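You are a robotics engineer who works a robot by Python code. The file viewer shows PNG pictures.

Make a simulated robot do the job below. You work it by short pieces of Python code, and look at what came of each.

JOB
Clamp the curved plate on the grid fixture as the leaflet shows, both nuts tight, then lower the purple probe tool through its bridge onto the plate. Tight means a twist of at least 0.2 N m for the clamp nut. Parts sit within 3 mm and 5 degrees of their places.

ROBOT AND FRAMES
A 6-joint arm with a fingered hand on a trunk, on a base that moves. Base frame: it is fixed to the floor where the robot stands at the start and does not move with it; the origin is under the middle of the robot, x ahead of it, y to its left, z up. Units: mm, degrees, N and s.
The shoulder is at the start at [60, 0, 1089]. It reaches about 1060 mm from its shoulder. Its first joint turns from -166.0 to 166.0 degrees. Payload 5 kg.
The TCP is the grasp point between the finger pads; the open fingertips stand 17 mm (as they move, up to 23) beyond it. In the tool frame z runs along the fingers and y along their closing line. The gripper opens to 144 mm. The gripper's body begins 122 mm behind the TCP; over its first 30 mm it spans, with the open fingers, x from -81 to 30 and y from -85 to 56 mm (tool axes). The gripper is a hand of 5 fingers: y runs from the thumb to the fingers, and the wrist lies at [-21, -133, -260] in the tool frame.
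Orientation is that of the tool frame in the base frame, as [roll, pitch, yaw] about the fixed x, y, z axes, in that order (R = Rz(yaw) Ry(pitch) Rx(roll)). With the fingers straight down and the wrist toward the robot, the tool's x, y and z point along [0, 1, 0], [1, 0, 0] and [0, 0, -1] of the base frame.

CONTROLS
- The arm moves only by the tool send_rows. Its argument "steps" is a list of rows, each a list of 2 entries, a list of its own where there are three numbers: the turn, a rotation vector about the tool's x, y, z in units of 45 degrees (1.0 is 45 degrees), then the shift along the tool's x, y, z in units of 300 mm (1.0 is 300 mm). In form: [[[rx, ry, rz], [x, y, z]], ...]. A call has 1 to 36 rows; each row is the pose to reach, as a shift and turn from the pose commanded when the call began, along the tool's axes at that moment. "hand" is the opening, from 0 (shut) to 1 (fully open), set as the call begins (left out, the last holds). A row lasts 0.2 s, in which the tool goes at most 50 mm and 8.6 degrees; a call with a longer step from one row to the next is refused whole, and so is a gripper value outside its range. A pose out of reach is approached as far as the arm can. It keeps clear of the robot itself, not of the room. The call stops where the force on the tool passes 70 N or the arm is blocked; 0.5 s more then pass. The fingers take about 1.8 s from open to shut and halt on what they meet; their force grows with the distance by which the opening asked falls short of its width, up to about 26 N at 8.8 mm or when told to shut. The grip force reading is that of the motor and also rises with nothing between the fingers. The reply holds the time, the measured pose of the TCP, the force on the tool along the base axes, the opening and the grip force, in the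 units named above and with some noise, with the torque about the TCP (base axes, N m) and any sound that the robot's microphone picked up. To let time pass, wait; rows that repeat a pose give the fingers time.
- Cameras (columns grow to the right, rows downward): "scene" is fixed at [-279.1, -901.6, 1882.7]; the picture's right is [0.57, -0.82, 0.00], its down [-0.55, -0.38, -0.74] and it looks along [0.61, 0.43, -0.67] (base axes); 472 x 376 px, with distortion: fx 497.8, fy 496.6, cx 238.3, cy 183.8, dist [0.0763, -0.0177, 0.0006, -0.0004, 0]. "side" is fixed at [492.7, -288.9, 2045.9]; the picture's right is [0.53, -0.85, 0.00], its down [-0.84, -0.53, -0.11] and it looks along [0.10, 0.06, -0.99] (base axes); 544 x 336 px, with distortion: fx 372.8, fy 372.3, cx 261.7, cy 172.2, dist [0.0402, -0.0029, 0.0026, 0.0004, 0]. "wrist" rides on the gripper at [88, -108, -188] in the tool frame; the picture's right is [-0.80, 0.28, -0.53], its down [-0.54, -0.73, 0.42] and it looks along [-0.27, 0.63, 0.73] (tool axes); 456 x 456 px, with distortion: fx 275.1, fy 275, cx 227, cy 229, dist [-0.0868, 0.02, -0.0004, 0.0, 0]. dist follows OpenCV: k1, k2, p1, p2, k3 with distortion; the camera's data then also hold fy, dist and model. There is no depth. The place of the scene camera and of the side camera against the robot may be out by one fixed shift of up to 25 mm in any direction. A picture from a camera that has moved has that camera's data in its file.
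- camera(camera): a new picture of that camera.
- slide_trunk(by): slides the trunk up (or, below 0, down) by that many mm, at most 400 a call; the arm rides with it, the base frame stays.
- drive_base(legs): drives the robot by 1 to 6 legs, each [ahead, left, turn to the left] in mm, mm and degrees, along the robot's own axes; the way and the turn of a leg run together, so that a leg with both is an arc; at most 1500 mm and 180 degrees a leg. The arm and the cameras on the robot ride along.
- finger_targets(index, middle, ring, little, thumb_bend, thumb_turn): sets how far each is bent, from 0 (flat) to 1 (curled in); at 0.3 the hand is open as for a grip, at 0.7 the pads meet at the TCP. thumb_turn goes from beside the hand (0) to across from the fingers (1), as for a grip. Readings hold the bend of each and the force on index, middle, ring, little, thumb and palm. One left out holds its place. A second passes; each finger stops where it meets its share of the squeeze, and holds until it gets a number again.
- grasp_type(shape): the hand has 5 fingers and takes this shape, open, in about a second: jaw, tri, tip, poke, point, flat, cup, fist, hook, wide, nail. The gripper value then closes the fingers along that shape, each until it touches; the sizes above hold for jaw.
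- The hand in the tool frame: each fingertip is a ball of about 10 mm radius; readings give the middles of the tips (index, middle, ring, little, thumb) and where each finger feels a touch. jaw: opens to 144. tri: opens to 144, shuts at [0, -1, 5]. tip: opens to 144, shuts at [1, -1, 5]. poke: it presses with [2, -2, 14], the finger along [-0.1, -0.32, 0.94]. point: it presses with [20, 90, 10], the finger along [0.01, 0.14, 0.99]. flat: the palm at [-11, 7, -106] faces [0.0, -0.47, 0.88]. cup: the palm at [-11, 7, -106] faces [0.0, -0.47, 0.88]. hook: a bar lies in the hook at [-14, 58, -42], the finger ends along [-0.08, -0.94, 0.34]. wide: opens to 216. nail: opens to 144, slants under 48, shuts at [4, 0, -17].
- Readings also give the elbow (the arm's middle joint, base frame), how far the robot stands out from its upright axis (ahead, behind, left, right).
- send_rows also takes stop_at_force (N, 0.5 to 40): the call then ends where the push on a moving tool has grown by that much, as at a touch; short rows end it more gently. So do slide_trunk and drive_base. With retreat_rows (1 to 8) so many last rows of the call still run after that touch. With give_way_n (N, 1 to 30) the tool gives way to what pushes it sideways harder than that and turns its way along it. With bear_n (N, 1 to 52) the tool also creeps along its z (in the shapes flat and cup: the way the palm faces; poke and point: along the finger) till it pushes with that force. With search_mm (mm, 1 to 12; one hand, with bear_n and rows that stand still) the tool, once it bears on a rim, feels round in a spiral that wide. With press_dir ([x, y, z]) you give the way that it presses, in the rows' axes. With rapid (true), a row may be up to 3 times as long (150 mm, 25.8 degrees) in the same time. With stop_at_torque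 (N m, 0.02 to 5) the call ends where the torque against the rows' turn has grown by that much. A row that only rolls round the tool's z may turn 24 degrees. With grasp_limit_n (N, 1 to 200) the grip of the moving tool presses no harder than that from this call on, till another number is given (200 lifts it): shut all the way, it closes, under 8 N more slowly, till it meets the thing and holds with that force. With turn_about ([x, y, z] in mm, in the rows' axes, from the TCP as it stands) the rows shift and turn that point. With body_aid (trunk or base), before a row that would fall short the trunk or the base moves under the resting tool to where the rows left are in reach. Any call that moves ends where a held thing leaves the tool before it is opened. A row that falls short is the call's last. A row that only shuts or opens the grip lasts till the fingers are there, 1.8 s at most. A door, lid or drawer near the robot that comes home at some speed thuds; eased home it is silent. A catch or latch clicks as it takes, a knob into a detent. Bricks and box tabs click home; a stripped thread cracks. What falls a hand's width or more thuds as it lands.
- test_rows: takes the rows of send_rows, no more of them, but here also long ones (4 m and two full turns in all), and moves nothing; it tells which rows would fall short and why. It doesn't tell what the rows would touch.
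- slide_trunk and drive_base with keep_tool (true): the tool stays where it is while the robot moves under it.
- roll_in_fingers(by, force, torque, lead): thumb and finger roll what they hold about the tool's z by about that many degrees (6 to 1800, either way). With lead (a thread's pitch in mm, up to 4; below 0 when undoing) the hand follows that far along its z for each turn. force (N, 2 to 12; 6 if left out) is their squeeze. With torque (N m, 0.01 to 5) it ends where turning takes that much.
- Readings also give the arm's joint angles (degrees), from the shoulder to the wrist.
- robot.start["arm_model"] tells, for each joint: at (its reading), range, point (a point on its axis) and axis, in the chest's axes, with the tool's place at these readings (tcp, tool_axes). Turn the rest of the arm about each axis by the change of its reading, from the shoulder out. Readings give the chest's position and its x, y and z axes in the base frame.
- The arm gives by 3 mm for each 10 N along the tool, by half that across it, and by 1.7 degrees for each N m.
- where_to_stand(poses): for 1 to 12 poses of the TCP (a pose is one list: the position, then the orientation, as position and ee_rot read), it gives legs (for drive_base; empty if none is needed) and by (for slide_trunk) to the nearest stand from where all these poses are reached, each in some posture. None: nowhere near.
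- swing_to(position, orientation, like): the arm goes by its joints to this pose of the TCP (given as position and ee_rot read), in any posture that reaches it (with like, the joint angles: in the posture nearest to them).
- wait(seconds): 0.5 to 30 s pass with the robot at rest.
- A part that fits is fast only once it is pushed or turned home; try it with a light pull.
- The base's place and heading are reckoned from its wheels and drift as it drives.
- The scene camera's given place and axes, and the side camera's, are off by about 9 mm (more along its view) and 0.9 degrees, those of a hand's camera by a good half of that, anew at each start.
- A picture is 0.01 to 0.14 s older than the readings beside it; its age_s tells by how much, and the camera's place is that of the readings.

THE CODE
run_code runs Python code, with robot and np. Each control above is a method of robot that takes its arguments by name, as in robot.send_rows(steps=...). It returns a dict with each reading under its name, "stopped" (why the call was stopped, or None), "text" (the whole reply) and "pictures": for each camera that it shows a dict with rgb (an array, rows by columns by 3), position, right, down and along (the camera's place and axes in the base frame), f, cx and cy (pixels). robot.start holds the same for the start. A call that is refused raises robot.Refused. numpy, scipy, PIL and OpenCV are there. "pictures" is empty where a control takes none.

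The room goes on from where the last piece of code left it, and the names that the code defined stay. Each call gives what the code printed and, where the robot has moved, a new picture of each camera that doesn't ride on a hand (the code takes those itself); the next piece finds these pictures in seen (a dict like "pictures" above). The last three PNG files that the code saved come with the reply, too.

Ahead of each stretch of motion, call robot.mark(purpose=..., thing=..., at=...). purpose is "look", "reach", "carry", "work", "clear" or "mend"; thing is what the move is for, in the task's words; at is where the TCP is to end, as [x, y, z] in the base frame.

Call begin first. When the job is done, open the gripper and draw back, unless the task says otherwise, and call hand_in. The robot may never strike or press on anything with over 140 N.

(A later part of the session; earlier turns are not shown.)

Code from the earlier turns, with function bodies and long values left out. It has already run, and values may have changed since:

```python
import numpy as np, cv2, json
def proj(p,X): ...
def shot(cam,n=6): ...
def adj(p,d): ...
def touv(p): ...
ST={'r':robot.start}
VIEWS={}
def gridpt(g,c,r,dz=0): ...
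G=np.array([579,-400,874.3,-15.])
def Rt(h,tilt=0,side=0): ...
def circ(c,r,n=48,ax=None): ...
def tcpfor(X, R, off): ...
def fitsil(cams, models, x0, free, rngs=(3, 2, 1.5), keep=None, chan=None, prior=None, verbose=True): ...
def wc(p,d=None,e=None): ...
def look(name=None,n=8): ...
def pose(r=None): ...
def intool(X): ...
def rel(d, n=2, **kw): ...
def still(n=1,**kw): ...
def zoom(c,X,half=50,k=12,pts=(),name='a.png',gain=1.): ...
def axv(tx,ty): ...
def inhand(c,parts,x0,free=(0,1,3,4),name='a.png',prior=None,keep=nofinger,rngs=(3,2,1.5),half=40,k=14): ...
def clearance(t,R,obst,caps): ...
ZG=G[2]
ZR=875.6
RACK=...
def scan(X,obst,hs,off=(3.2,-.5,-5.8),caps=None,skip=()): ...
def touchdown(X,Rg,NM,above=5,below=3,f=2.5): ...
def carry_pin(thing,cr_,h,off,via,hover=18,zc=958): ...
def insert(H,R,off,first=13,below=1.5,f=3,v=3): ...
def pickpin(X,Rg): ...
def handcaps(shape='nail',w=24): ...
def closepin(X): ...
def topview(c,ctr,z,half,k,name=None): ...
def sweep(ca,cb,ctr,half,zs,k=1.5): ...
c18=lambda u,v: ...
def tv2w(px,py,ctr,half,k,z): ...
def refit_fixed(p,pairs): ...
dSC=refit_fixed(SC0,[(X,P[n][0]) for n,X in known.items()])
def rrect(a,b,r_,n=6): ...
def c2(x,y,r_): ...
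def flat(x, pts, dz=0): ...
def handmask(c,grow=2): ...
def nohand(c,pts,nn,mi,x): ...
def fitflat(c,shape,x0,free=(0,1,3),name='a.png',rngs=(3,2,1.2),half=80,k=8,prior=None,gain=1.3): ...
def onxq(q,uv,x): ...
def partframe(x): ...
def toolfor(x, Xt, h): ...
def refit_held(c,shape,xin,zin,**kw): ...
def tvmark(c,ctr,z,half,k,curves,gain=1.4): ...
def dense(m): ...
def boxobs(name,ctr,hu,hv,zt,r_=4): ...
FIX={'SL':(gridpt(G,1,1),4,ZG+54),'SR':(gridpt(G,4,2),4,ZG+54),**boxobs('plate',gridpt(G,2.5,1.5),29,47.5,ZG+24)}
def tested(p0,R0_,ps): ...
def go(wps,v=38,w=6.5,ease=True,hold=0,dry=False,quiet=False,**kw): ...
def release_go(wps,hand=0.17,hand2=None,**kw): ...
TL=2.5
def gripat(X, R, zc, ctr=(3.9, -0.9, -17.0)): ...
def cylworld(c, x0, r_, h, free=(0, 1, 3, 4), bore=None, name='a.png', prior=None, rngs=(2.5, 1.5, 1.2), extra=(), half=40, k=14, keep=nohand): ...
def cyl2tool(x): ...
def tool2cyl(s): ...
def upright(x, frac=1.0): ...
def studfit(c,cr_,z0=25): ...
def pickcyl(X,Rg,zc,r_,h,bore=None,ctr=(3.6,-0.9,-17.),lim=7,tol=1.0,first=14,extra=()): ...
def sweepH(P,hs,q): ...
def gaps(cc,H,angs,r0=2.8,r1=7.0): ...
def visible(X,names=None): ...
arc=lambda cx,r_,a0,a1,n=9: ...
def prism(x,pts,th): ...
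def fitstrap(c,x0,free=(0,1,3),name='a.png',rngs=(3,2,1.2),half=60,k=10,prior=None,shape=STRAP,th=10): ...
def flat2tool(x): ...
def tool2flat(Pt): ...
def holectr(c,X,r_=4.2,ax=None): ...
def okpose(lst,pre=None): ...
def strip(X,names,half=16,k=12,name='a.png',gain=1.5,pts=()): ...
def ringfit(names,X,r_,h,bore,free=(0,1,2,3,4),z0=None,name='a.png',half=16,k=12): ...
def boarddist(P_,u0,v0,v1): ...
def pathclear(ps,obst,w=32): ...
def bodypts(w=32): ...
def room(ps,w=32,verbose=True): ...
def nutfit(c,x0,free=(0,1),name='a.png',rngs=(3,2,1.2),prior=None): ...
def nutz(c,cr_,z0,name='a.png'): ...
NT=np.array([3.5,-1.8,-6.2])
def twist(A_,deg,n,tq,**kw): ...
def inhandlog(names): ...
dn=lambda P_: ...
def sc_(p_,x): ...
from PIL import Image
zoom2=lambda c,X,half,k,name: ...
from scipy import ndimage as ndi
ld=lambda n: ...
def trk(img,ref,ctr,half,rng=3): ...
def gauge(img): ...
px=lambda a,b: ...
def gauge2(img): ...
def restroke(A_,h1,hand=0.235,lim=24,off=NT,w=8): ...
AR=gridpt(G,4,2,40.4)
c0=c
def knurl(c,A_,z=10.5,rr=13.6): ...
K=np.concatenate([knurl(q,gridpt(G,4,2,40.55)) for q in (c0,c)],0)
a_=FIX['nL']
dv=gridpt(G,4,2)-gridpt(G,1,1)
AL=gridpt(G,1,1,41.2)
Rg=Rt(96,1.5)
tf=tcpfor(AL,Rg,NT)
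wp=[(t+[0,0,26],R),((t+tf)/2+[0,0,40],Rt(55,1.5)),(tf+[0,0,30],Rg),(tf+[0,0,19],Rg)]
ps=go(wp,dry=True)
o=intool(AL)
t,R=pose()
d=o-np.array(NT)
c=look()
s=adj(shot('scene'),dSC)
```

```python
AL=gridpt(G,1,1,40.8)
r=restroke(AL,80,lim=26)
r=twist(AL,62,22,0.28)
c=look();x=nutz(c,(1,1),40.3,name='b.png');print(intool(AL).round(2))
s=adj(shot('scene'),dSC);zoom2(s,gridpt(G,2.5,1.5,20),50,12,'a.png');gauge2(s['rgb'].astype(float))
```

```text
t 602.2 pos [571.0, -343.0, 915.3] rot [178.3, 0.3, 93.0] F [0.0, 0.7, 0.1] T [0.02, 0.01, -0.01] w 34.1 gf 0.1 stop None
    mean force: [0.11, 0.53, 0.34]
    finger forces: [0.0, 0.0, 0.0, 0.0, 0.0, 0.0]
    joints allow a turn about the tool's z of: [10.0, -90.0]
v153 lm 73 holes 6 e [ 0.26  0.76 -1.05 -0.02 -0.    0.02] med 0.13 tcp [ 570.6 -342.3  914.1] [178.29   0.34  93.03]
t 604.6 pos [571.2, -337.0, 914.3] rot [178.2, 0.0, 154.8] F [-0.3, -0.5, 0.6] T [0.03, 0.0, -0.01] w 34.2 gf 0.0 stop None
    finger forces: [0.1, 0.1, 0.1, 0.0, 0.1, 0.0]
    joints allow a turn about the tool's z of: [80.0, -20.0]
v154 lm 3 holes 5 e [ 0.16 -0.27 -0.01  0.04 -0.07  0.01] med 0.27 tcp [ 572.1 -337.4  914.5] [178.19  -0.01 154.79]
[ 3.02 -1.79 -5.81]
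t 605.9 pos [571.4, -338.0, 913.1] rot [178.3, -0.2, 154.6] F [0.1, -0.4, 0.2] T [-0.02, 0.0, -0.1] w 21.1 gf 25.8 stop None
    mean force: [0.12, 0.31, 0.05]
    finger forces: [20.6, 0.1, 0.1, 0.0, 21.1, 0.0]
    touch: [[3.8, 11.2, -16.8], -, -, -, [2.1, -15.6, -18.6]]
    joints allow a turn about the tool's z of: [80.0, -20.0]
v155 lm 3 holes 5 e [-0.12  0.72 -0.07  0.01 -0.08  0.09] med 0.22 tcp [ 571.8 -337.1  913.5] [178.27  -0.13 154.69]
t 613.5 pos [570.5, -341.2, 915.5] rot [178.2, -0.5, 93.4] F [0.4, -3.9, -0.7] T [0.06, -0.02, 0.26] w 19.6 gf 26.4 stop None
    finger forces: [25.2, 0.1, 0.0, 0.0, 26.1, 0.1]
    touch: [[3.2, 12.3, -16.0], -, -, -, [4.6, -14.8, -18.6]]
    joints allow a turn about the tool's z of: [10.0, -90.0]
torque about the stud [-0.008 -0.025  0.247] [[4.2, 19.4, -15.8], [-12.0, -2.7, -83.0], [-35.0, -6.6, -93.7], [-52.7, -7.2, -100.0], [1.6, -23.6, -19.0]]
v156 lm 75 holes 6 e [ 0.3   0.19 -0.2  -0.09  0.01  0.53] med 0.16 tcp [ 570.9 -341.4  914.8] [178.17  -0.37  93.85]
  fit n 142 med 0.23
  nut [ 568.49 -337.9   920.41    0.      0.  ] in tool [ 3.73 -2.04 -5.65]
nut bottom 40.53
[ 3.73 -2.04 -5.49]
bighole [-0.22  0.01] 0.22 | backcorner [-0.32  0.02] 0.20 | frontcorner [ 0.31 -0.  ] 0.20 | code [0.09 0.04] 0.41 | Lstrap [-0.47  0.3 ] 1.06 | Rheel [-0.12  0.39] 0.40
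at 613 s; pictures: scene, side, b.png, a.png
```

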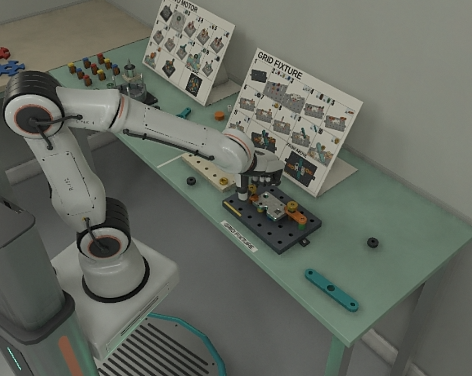

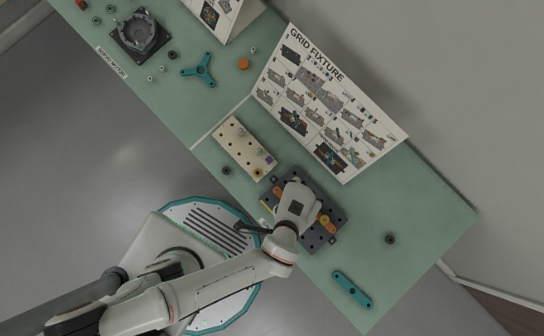

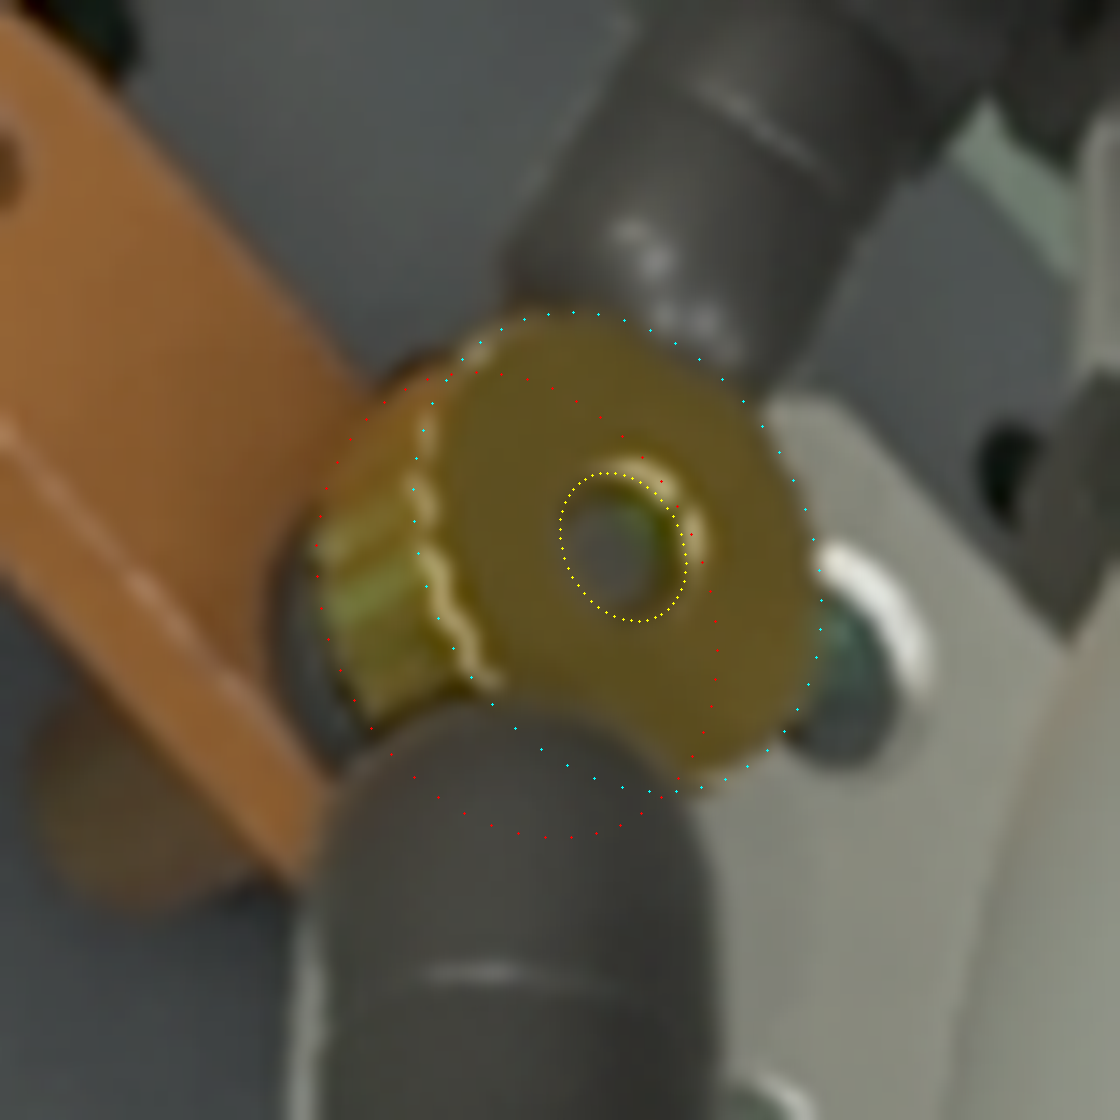

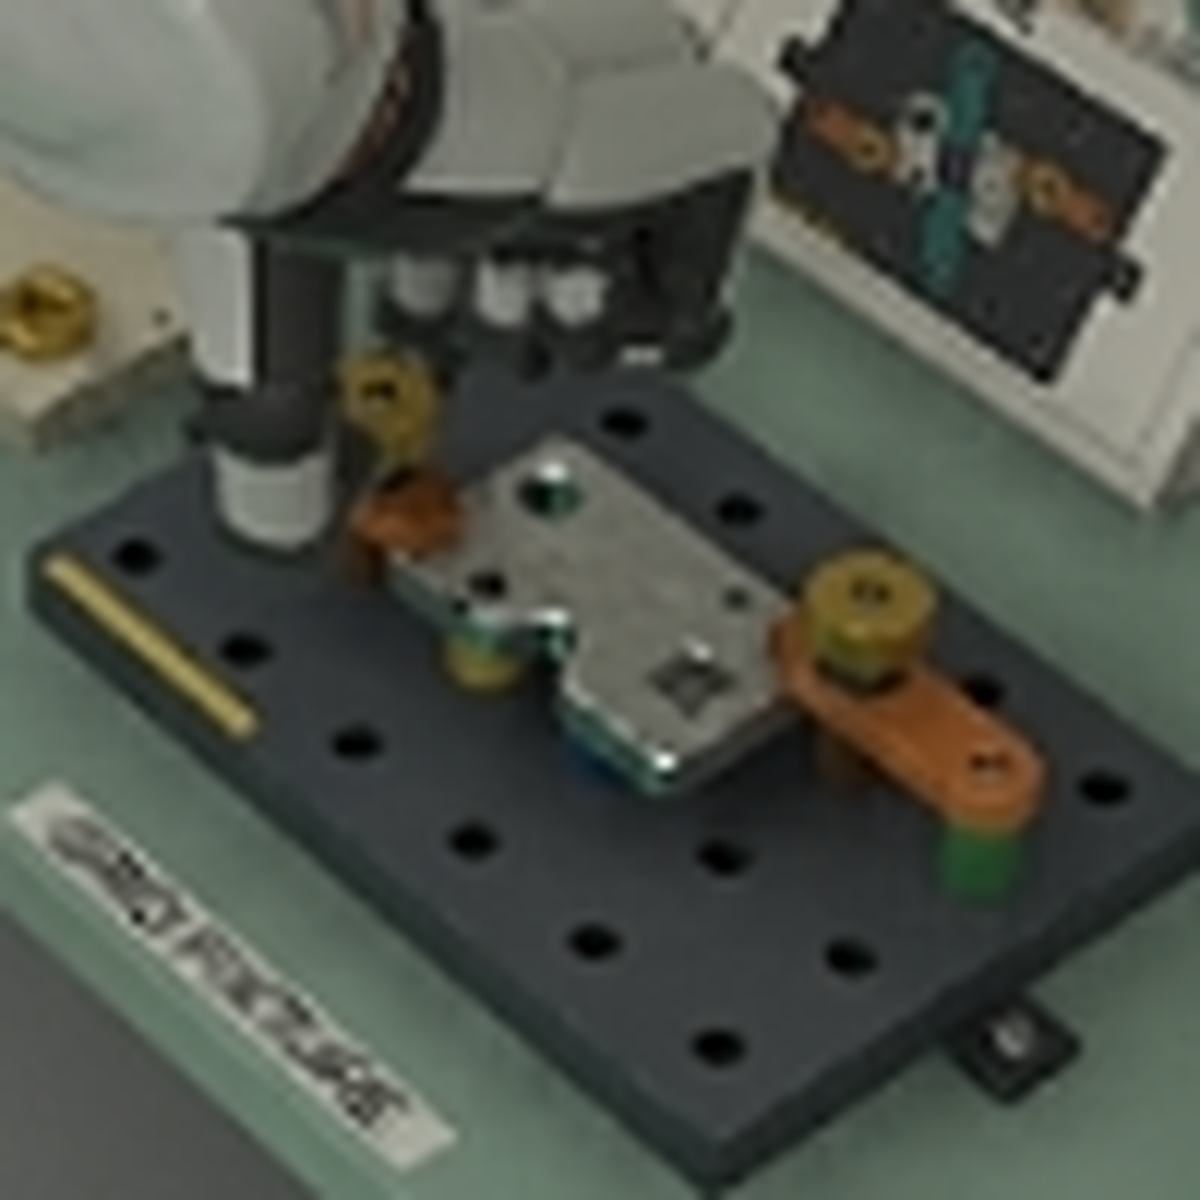

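```python
P1=RACK['post1'][0];P2=RACK['post2'][0]
print(visible(P2+[0,0,30]));print(visible(P1+[0,0,30]))
```

```text
[('v1', 562, [110, 38]), ('v3', 311, [41, 272]), ('v4', 346, [250, 211]), ('v5', 305, [284, 178]), ('v6', 302, [288, 175]), ('v7', 302, [288, 174]), ('v8', 323, [265, 192]), ('v11', 277, [263, 196]), ('v12', 267, [271, 189]), ('v13', 267, [272, 189]), ('v16', 241, [227, 209]), ('v17', 234, [235, 204]), ('v18', 235, [243, 204]), ('v19', 235, [247, 204]), ('v20', 235, [247, 204]), ('v23', 193, [181, 277]), ('v24', 181, [191, 273]), ('v25', 179, [192, 272]), ('v42', 295, [235, 149]), ('v43', 281, [248, 134]), ('v44', 280, [248, 134]), ('v45', 295, [105, 151]), ('v46', 274, [112, 129]), ('v47', 253, [123, 103]), ('v56', 281, [196, 157]), ('v57', 268, [207, 144]), ('v79', 281, [109, 164]), ('v80', 281, [109, 164]), ('v81', 271, [110, 154]), ('v82', 251, [92, 154]), ('v83', 242, [91, 148]), ('v98', 304, [154, 135]), ('v99', 295, [158, 129]), ('v100', 295, [158, 129]), ('v101', 309, [153, 144]), ('v102', 309, [153, 144]), ('v106', 334, [189, 153]), ('v107', 334, [189, 153]), ('v108', 323, [194, 144]), ('v109', 322, [194, 144]), ('v110', 350, [251, 166]), ('v111', 345, [249, 167]), ('v112', 346, [248, 167]), ('v113', 314, [187, 138]), ('v114', 305, [172, 137]), ('v119', 365, [65, 64]), ('v120', 359, [67, 53]), ('v121', 357, [68, 51]), ('v122', 357, [68, 51]), ('v123', 313, [152, 146]), ('v124', 313, [152, 146]), ('v125', 301, [160, 135]), ('v126', 301, [160, 133]), ('v127', 350, [257, 173]), ('v129', 302, [158, 136]), ('v130', 302, [160, 135]), ('v133', 388, [109, 72]), ('v134', 376, [112, 56]), ('v135', 375, [112, 56]), ('v136', 373, [113, 53]), ('v137', 372, [113, 52]), ('v138', 372, [113, 51]), ('v141', 390, [153, 64]), ('v142', 391, [154, 64]), ('v145', 435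, [250, 111]), ('v146', 435, [249, 111]), ('v147', 339, [23, 44]), ('v152', 285, [127, 134]), ('v153', 284, [127, 133]), ('v154', 354, [267, 182]), ('v155', 354, [267, 182]), ('v156', 287, [129, 136])]
[('v4', 288, [207, 242]), ('v5', 237, [240, 208]), ('v6', 234, [244, 203]), ('v7', 234, [244, 203]), ('v8', 261, [220, 222]), ('v11', 217, [205, 229]), ('v12', 205, [213, 222]), ('v13', 204, [213, 221]), ('v16', 190, [160, 264]), ('v17', 181, [167, 260]), ('v18', 181, [169, 250]), ('v19', 181, [170, 244]), ('v20', 180, [170, 244]), ('v23', 188, [190, 416]), ('v24', 176, [202, 421]), ('v25', 175, [203, 422]), ('v42', 236, [173, 168]), ('v43', 216, [186, 148]), ('v44', 216, [186, 148]), ('v45', 334, [42, 90]), ('v46', 315, [44, 62]), ('v47', 297, [48, 29]), ('v53', 237, [207, 242]), ('v54', 215, [224, 228]), ('v55', 215, [224, 228]), ('v56', 325, [159, 94]), ('v57', 313, [167, 78]), ('v79', 315, [39, 103]), ('v80', 315, [39, 103]), ('v81', 305, [35, 90]), ('v98', 344, [118, 66]), ('v99', 337, [121, 58]), ('v100', 337, [121, 58]), ('v101', 356, [114, 86]), ('v102', 356, [114, 86]), ('v106', 386, [168, 100]), ('v107', 386, [168, 100]), ('v108', 375, [172, 89]), ('v109', 374, [172, 89]), ('v110', 411, [248, 121]), ('v111', 407, [245, 122]), ('v112', 407, [244, 122]), ('v113', 366, [159, 81]), ('v114', 354, [137, 77]), ('v123', 359, [114, 88]), ('v124', 359, [114, 88]), ('v125', 349, [120, 75]), ('v126', 349, [120, 73]), ('v127', 413, [256, 131]), ('v128', 424, [282, 153]), ('v129', 350, [119, 76]), ('v130', 350, [120, 75]), ('v131', 424, [280, 152]), ('v132', 432, [304, 177]), ('v133', 453, [89, 25]), ('v141', 460, [141, 22]), ('v142', 461, [142, 23]), ('v145', 509, [254, 84]), ('v146', 509, [253, 84]), ('v149', 436, [294, 181]), ('v150', 430, [302, 174]), ('v151', 430, [302, 173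]), ('v152', 327, [70, 69]), ('v153', 327, [69, 69]), ('v154', 419, [269, 142]), ('v155', 418, [269, 142]), ('v156', 330, [73, 73])]
at 613 s; pictures: none, as the robot has not moved
```

```python
def postpts(x,r_=8.7,h=51,rt=4.5,ht=61):
    a=axv(*x[3:5]) if len(x)>3 else np.array([0,0,1.]);b=np.array(x[:3])
    return [np.r_[circ(b,r_,ax=a),circ(b+a*h,r_,ax=a)],np.r_[circ(b+a*h,rt,ax=a),circ(b+a*ht,rt,ax=a)]]
strip(P2+[0,0,31],['v25','v17','v47','v83'],44,5,'a.png',1.3,postpts(P2))
strip(P1+[0,0,31],['v19','v12','v54','v43'],44,5,'b.png',1.3,postpts(P1))
PB=RACK['probe'][0]
print(visible(PB+[0,0,40])[:25])
strip(PB+[0,0,36],['v25','v47','v83','v156'],48,5,'c.png',1.3)
```

```text
[('v1', 534, [129, 50]), ('v3', 295, [77, 297]), ('v5', 336, [306, 162]), ('v6', 334, [311, 159]), ('v7', 334, [311, 159]), ('v8', 353, [287, 177]), ('v11', 306, [290, 180]), ('v12', 297, [298, 173]), ('v13', 297, [299, 172]), ('v16', 266, [257, 184]), ('v17', 261, [265, 179]), ('v18', 262, [275, 184]), ('v19', 263, [280, 185]), ('v20', 262, [280, 185]), ('v23', 201, [184, 217]), ('v24', 189, [194, 209]), ('v25', 188, [194, 208]), ('v37', 230, [43, 119]), ('v38', 221, [36, 118]), ('v39', 217, [38, 108]), ('v40', 262, [56, 186]), ('v41', 300, [50, 210]), ('v42', 324, [262, 137]), ('v43', 312, [276, 123]), ('v44', 312, [276, 123])]
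at 613 s; pictures: a.png, b.png, c.png
```

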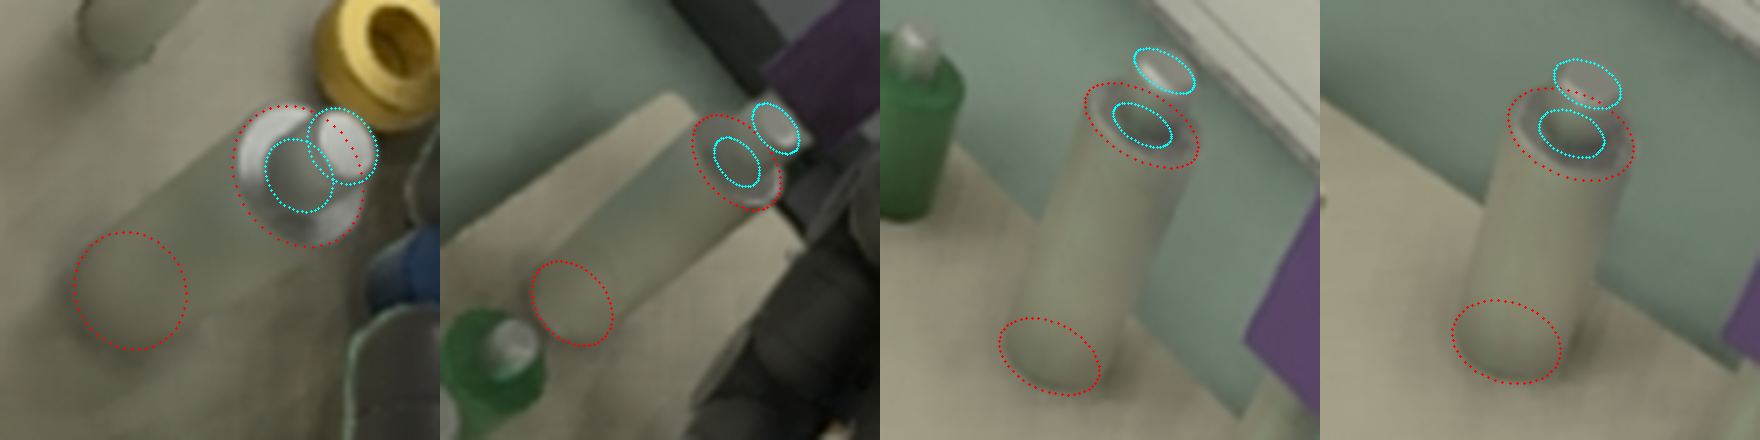

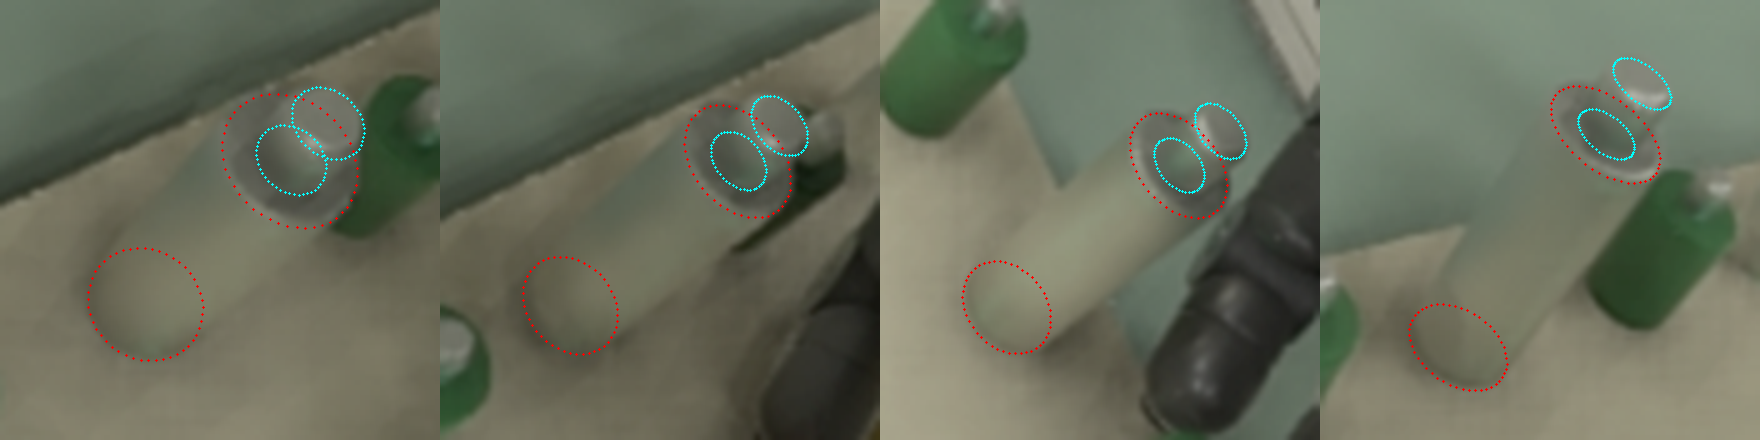

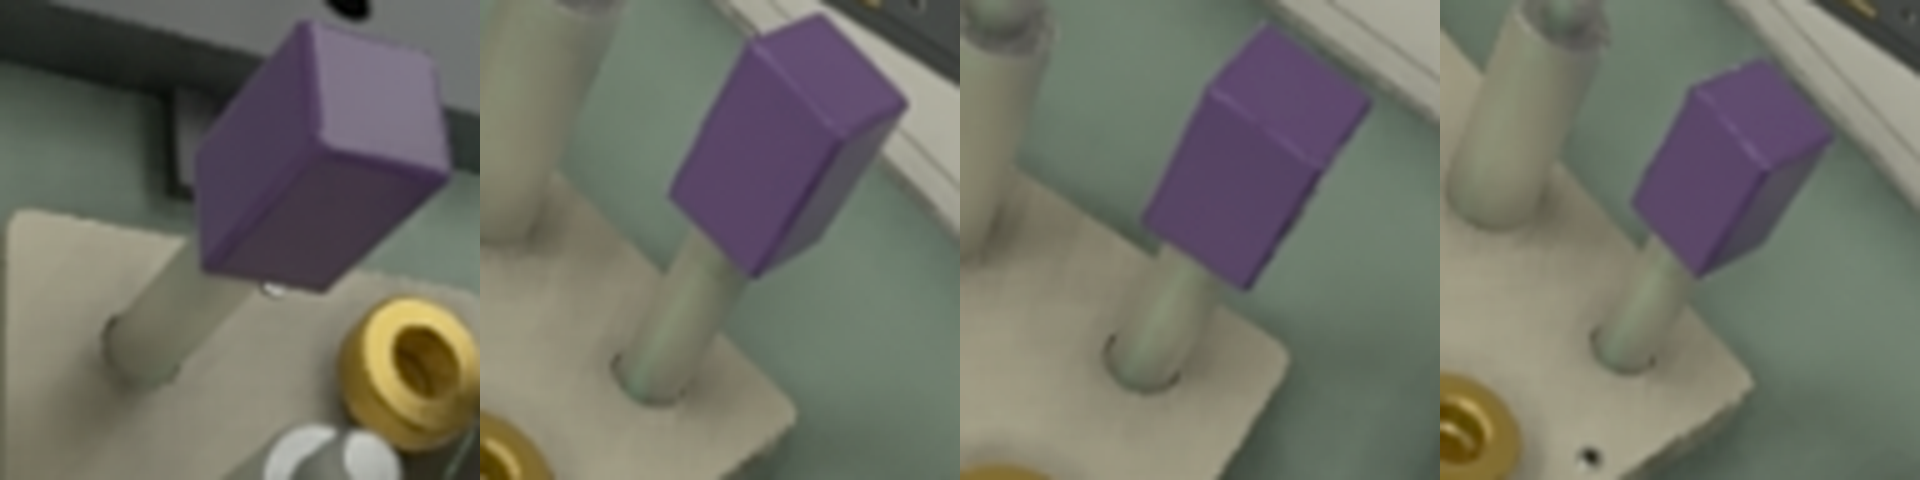

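```python
def cams(ns):
    out=[]
    for n in ns:
        cc=wc(VIEWS[n]);cc.setdefault('r',VIEWS[n]['r']);out.append(cc)
    return out
def pm(x,k):
    b=np.r_[x[:2],ZR];r_,h,rt,ht=x[2:6]
    return [np.r_[circ(b,r_),circ(b+[0,0,h],r_)],circ(b+[0,0,h],r_),np.r_[circ(b+[0,0,h+3],rt),circ(b+[0,0,ht],rt)]][k]
for P_,ns in ((P2,['v25','v24','v17','v47','v83','v82','v46','v57','v152','v156','v125']),(P1,['v19','v17','v12','v54','v43','v44','v6','v53','v25'])):
    x=fitsil(cams(ns),[lambda x,k=k:pm(x,k) for k in range(3)],np.r_[P_[:2],8.7,51,4.5,61],range(6),keep=nohand,rngs=(2,1.5,1.2));print(x.round(2),touv(np.r_[x[:2],0]).round(2))
    if P_ is P2: X2=x
    else: X1=x
strip(P2+[0,0,31],['v25','v17','v47','v83'],44,5,'a.png',1.3,[pm(X2,0),pm(X2,2)])
HB=gridpt(G,2,3);HF=gridpt(G,3,0)
CP=(3.6,-0.9,-17.)
for nm,H in (('back',HB),('front',HF)):
    print(nm,touv(H).round(1));scan(H+[0,0,43],FIX,range(-20,100,15),off=CP,caps=handcaps('nail',28))
FIX2=dict(FIX);FIX2['pB']=(HB,9,ZG+61);print('front after back');scan(HF+[0,0,43],FIX2,range(-20,100,15),off=CP,caps=handcaps('nail',28))
for nm,P_ in (('post2',P2),('post1',P1)):
    print(nm);scan(P_+[0,0,43],{k:v for k,v in RACK.items() if k!=nm},range(-60,100,15),off=CP,caps=handcaps('nail',28))
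```

```text
fit n 2384 med 0.25
[ 652.71 -191.5     8.83   52.05    3.75   62.14] [680.04 -16.04   0.  ]
  fit n 1884 med 0.33
[ 674.31 -110.23    8.86   52.01    5.07   59.93] [679.86  68.05   0.  ]
back [ 716.7 -218.9  879.4]
-20 [('nL', 9.4), ('plate77', 10.5)] | -5 [('plate76', 10.1), ('plate75', 10.2)] | 10 [('plate74', 10.2), ('plate73', 10.4)] | 25 [('plate72', 10.7), ('plate71', 10.9)] | 40 [('plate70', 11.9), ('plate69', 12.1)] | 55 [('stR0', 7.8), ('nR', 10.5)] | 70 [('stR0', 9.3), ('nR', 9.4)] | 85 [('nR', 16.4), ('stR0', 17.3)] | 
front [ 596.9 -259.4  879.4]
-20 [('plate4', 9.8), ('plate3', 10.0)] | -5 [('plate5', 9.3), ('plate6', 9.4)] | 10 [('plate7', 9.4), ('plate6', 9.7)] | 25 [('plate8', 10.3), ('plate9', 10.3)] | 40 [('plate10', 11.9), ('plate11', 11.9)] | 55 [('plate14', 14.0), ('plate15', 14.0)] | 70 [('stL0', 16.6), ('nL', 16.9)] | 85 [('stL0', 22.8), ('nL', 23.5)] | 
front after back
-20 [('plate4', 9.8), ('plate3', 10.0)] | -5 [('plate5', 9.3), ('plate6', 9.4)] | 10 [('plate7', 9.4), ('plate6', 9.7)] | 25 [('plate8', 10.3), ('plate9', 10.3)] | 40 [('plate10', 11.9), ('plate11', 11.9)] | 55 [('plate14', 14.0), ('plate15', 14.0)] | 70 [('stL0', 16.6), ('nL', 16.9)] | 85 [('stL0', 22.8), ('nL', 23.5)] | 
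post2
-60 [('probe', -10.5), ('post1', 22.6)] | -45 [('probe', -9.4), ('post1', 36.2)] | -30 [('probe', -5.5), ('bush', 49.1)] | -15 [('probe', -5.5), ('bush', 44.2)] | 0 [('probe', -5.5), ('bush', 39.1)] | 15 [('probe', 1.4), ('bush', 32.7)] | 30 [('probe', 9.1), ('bush', 29.8)] | 45 [('probe', 6.0), ('bush', 29.6)] | 60 [('probe', -2.5), ('post1', 27.0)] | 75 [('probe', -10.5), ('post1', 16.9)] | 90 [('probe', -13.5), ('post1', 13.4)] | 
post1
-60 [('post2', 22.3), ('probe', 51.1)] | -45 [('post2', 18.9), ('probe', 43.2)] | -30 [('post2', 22.5), ('probe', 37.5)] | -15 [('post2', 23.9), ('probe', 41.0)] | 0 [('post2', 24.9), ('probe', 47.9)] | 15 [('post2', 31.8), ('probe', 55.0)] | 30 [('post2', 43.0), ('probe', 63.7)] | 45 [('post2', 37.7), ('probe', 67.8)] | 60 [('post2', 24.4), ('probe', 55.5)] | 75 [('post2', 12.8), ('probe', 46.4)] | 90 [('post2', 7.4), ('probe', 42.4)] | 
at 613 s; pictures: a.png
```

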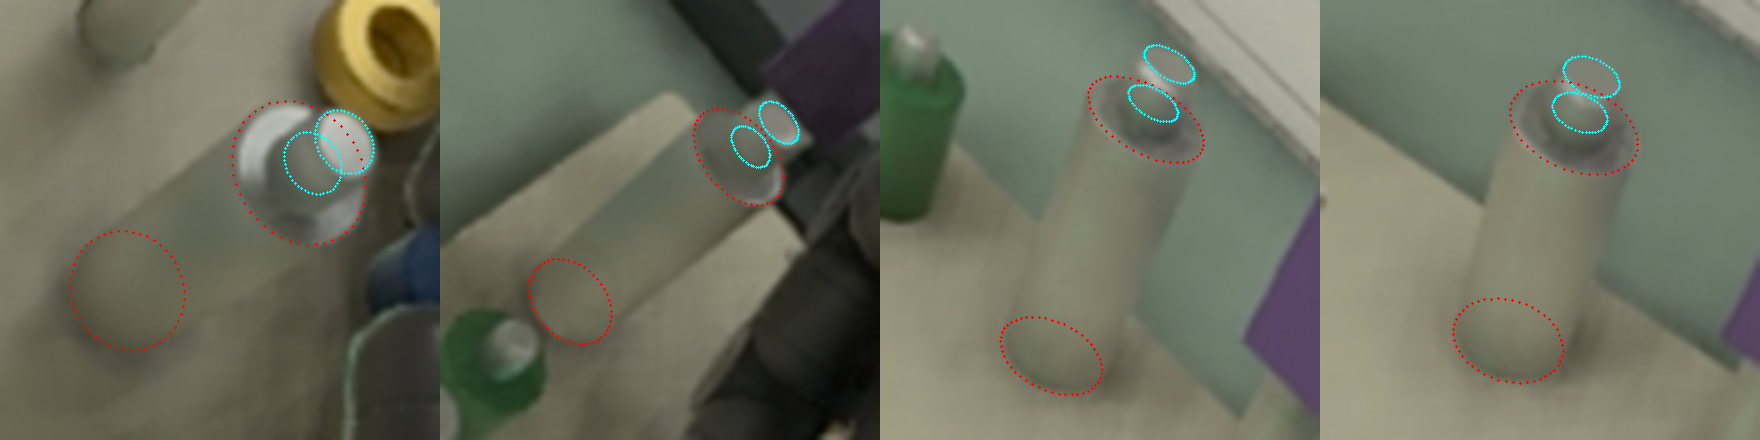

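```python
P2=np.r_[X2[:2],ZR];P1=np.r_[X1[:2],ZR]
PR,PH,PTR,PHT=8.87,52.,4.9,62.
for h in (28,32,36,40,44):
    R_=Rt(h,TL);print(h,clearance(gripat(P2,R_,44,CP),R_,{'probe':RACK['probe']},handcaps('nail',29)))
Rg=Rt(35,TL);tf=gripat(P2,Rg,44,CP);t,R=pose()
wp=[(t+[0,0,28],R),(t*.75+tf*.25+[0,0,62],Rt(24,2)),(t*.25+tf*.75+[0,0,68],Rt(33,TL)),(tf+[0,0,55],Rg),(tf+[0,0,34],Rg)]
ps=go(wp,dry=True);pathclear(ps[2:],{**FIX,**RACK},32);room(ps,32);print(tf)
```

```text
28 {'probe': 7.9}
32 {'probe': 9.8}
36 {'probe': 9.9}
40 {'probe': 8.1}
44 {'probe': 6.2}
rows 8 ikerr 0.0 maxdq 7 minJ2 -19.0 minJ6 40.0 maxJ4 137.0 qend [ 16. -12.   0. 131.  31.  40. -75.]
[('probe', 10.7), ('post2', 12.9), ('nL', 46.6), ('SL', 52.0)]
leaf1 107.0 row 7 -87.0 leaf2 329.0 row 7 -16.0 wall 306.5 -17.0
[ 655.48724975 -194.31931104  902.65543768]
at 613 s; pictures: scene, side
```

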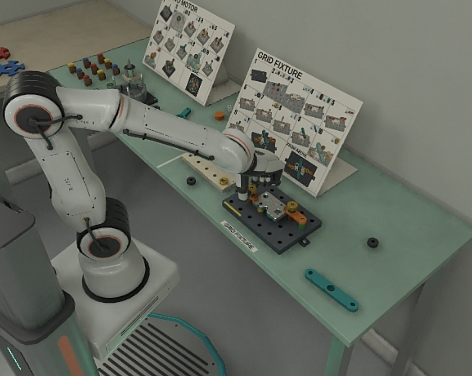

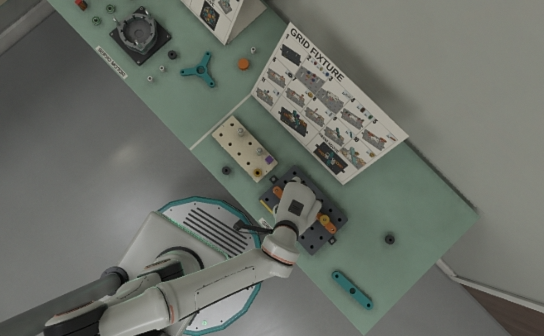

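```python
Rg=Rt(34,TL);tf=gripat(P2,Rg,44,CP)
wp=[(t+[0,0,28],R),(t*.75+tf*.25+[0,0,64],Rt(24,2)),(t*.25+tf*.75+[0,0,70],Rt(33,TL)),(tf+[0,0,56],Rg),(tf+[0,0,34],Rg)]
ST['thing']='left clamp nut';ST['next']='first steel post'
r=release_go(wp,hand=0.23,v=32)
c=look();print(intool(P2+[0,0,44]).round(2))
zoom(c,P2+[0,0,36],60,10,postpts(P2,PR,PH,PTR,PHT),'a.png',1.3)
s=adj(shot('scene'),dSC);zoom2(s,gridpt(G,2.5,1.5,20),50,12,'b.png');gauge2(s['rgb'].astype(float))
```

```text
rows 9 ikerr 0.0 maxdq 6 minJ2 -20.0 minJ6 39.0 maxJ4 137.0 qend [ 15. -12.   0. 131.  31.  39. -73.]
t 615.0 pos [571.3, -342.7, 915.2] rot [178.2, -0.2, 92.8] F [-0.2, 0.8, 0.2] T [-0.03, -0.01, -0.01] w 34.1 gf 0.0 stop None
    mean force: [0.05, -0.89, 0.5]
    finger forces: [0.1, 0.0, 0.0, 0.0, 0.0, 0.0]
    joints allow a turn about the tool's z of: [10.0, -90.0]
t 617.2 pos [658.2, -194.5, 935.9] rot [177.9, 0.2, 108.1] F [0.5, -0.7, 0.1] T [0.03, -0.02, -0.01] w 33.5 gf 0.0 stop None
    finger forces: [0.0, 0.0, 0.1, 0.0, 0.0, 0.0]
    joints allow a turn about the tool's z of: [10.0, -90.0]
v157 lm 26 holes 2 e [-0.04  1.15  0.52 -0.1   0.03  0.17] med 0.17 tcp [ 657.5 -193.9  936. ] [177.96   0.27 108.3 ]
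[ 3.84 -4.38 16.24]
bighole [-0.17  0.03] 0.16 | backcorner [-0.23  0.03] 0.15 | frontcorner [ 0.29 -0.05] 0.18 | code [-0.02  0.07] 0.28 | Lstrap [-0.29  0.2 ] 0.55 | Rheel [-0.14  0.35] 0.41
at 617 s; pictures: scene, side, a.png, b.png
```

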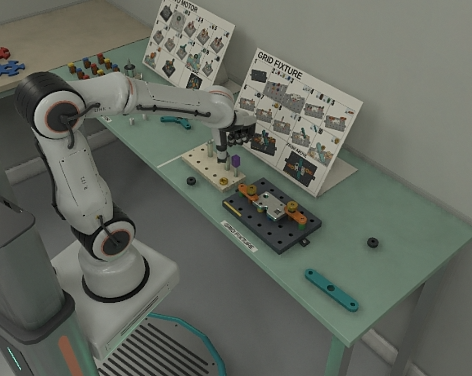

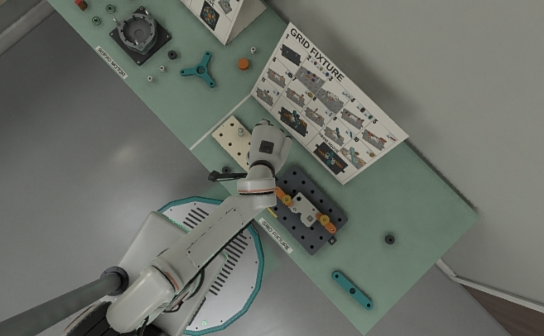

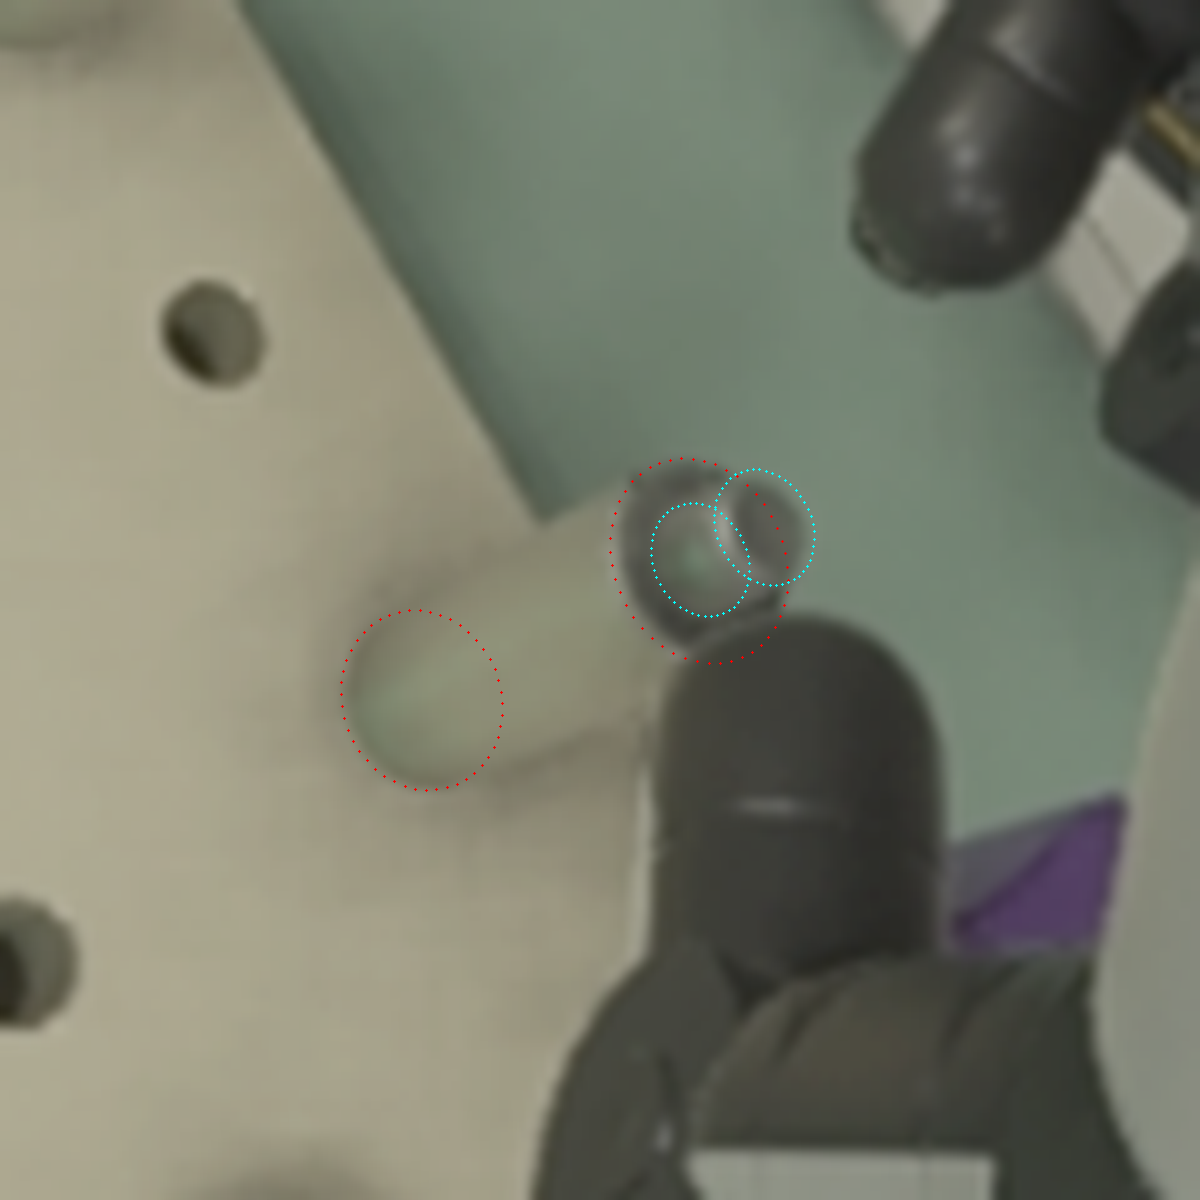

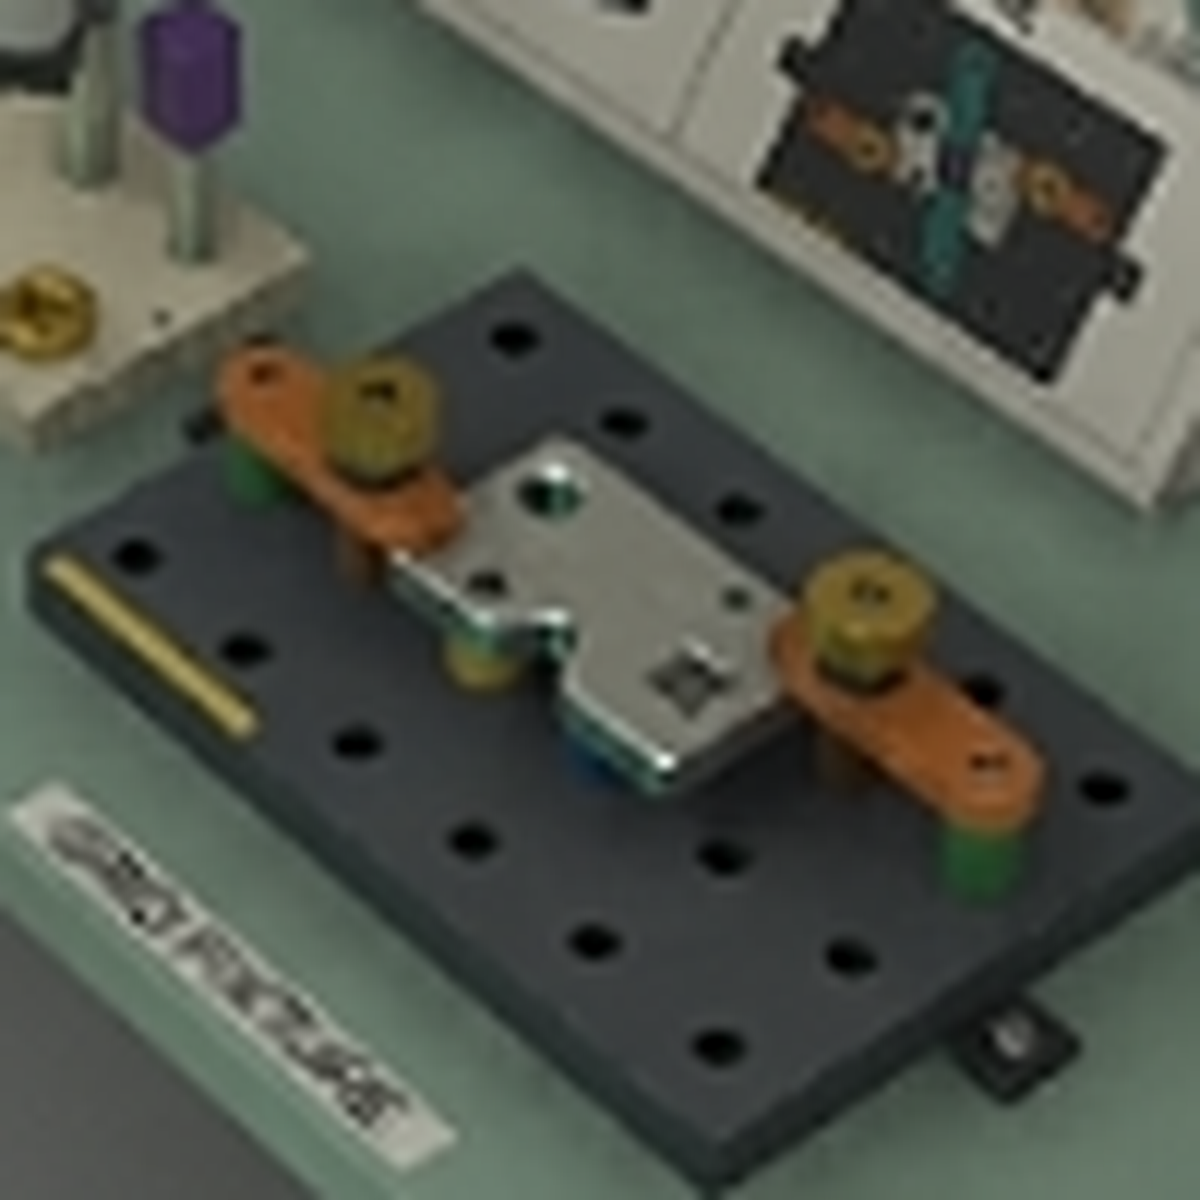

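```python
r=go([(tf+[0,0,22],Rg,6),(tf,Rg,4.5)],ease=False,stop_at_force=2.5,quiet=True)
c=look();o=intool(P2+[0,0,44]);print(o.round(2))
zoom(c,P2+[0,0,30],60,10,postpts(P2,PR,PH,PTR,PHT),'a.png',1.3)
```

```text
t 619.0 pos [656.0, -195.2, 902.0] rot [177.3, 0.1, 108.7] F [0.2, 0.0, -0.1] T [-0.01, 0.0, 0.03] w 33.5 gf 0.0 stop None
    finger forces: [0.0, 0.0, 0.0, 0.1, 0.0, 0.0]
    joints allow a turn about the tool's z of: [10.0, -90.0]
v158 lm 25 holes 2 e [-0.67  0.24  0.43 -0.02 -0.03 -0.  ] med 0.13 tcp [ 655.8 -195.2  902.1] [177.25   0.08 108.67]
[  4.44  -0.9  -17.52]
at 619 s; pictures: scene, side, a.png
```

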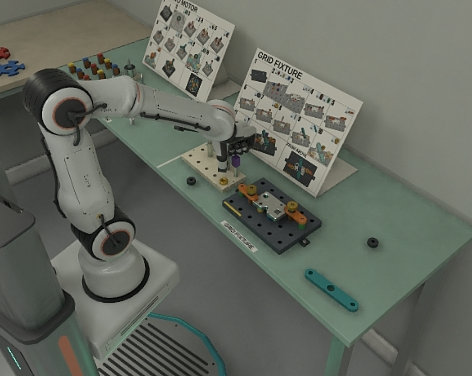

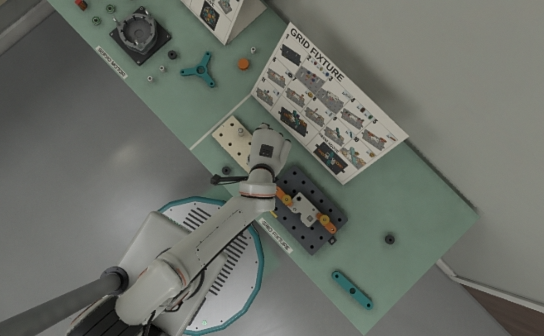

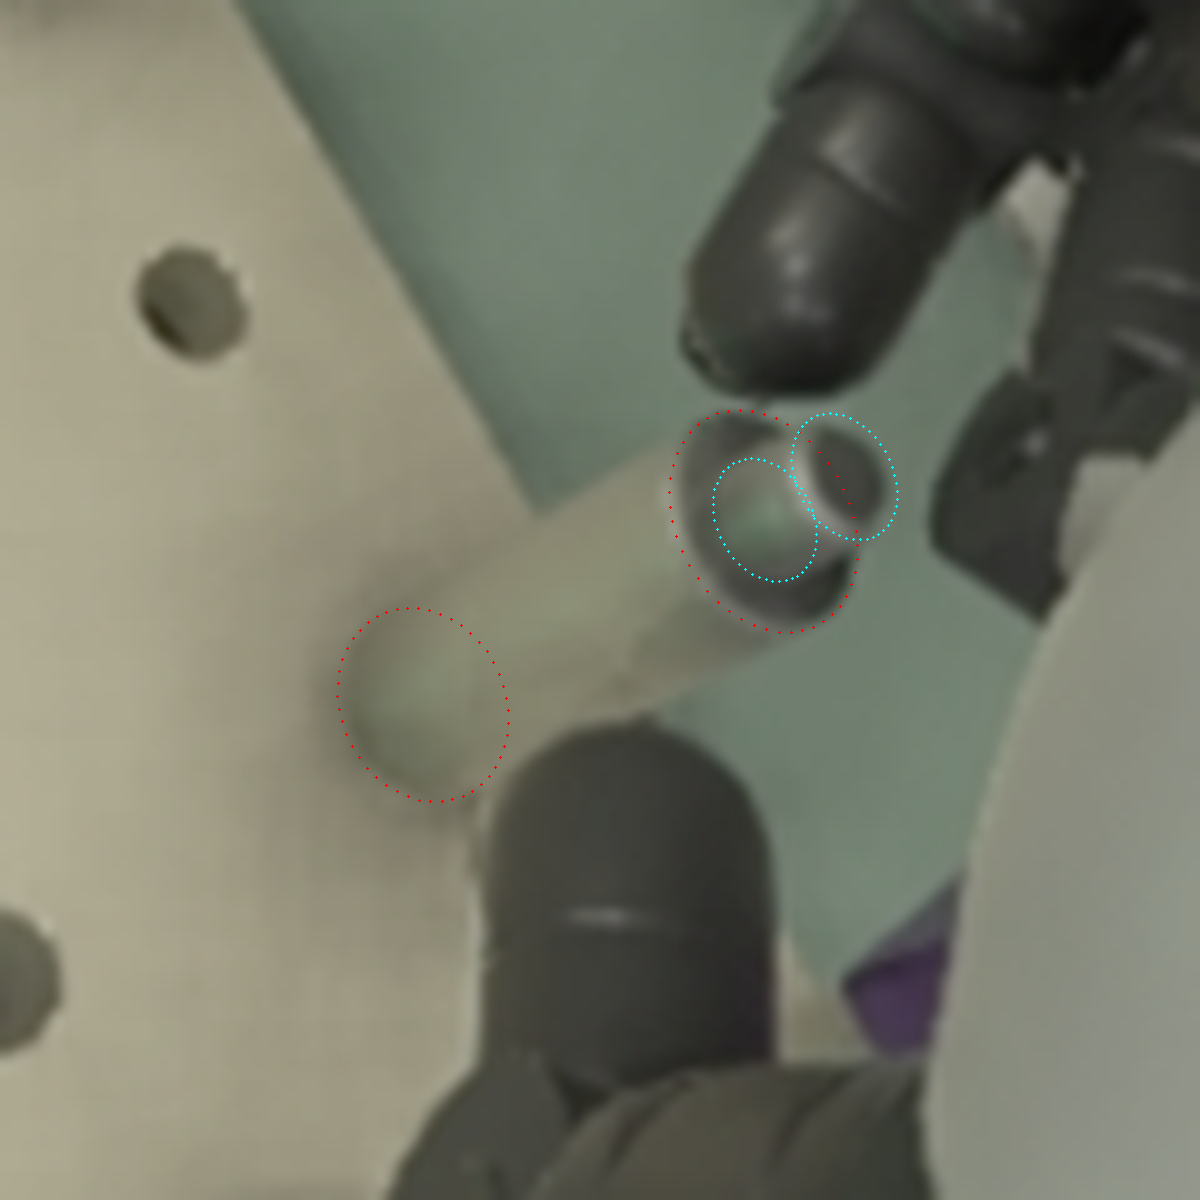

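```python
r=still(1,hand=0,grasp_limit_n=10)
c=look();print(r['fingertips'])
EX=[(55,61,4.9)]
x=cylworld(c,np.r_[P2,0,0],PR,PH,(0,1,3,4),name='a.png',extra=EX,half=50,k=12,prior={0:.5,1:.5})
sp=cyl2tool(x);print(sp)
```

```text
t 620.7 pos [656.1, -195.1, 902.1] rot [177.3, 0.1, 108.7] F [-0.3, 0.7, -0.4] T [-0.02, -0.04, 0.02] w 11.0 gf 10.3 stop None
    mean force: [0.1, -0.09, 0.26]
    finger forces: [9.2, 0.1, 0.1, 0.0, 8.7, 0.1]
    touch: [[3.0, 6.9, -15.4], -, -, -, [3.8, -10.1, -18.2]]
    joints allow a turn about the tool's z of: [10.0, -90.0]
v159 lm 24 holes 3 e [-0.73  0.23  0.04 -0.03 -0.02 -0.  ] med 0.12 tcp [ 655.8 -195.1  901.8] [177.24   0.09 108.67]
[[4.9, 13.8, -15.6], [-11.8, -5.0, -74.9], [-35.4, -10.4, -85.0], [-51.2, -10.9, -94.1], [2.9, -20.3, -17.4]]
  fit n 96 med 0.17
  cyl [ 652.54 -191.49  875.6    -1.66    0.05] in tool [ 4.49 -3.15 26.11]
(array([ 4.49278975, -3.1522615 , 26.10830571]), array([ 0.00838721,  0.02085951, -0.99974724]))
at 621 s; pictures: scene, side, a.png
```

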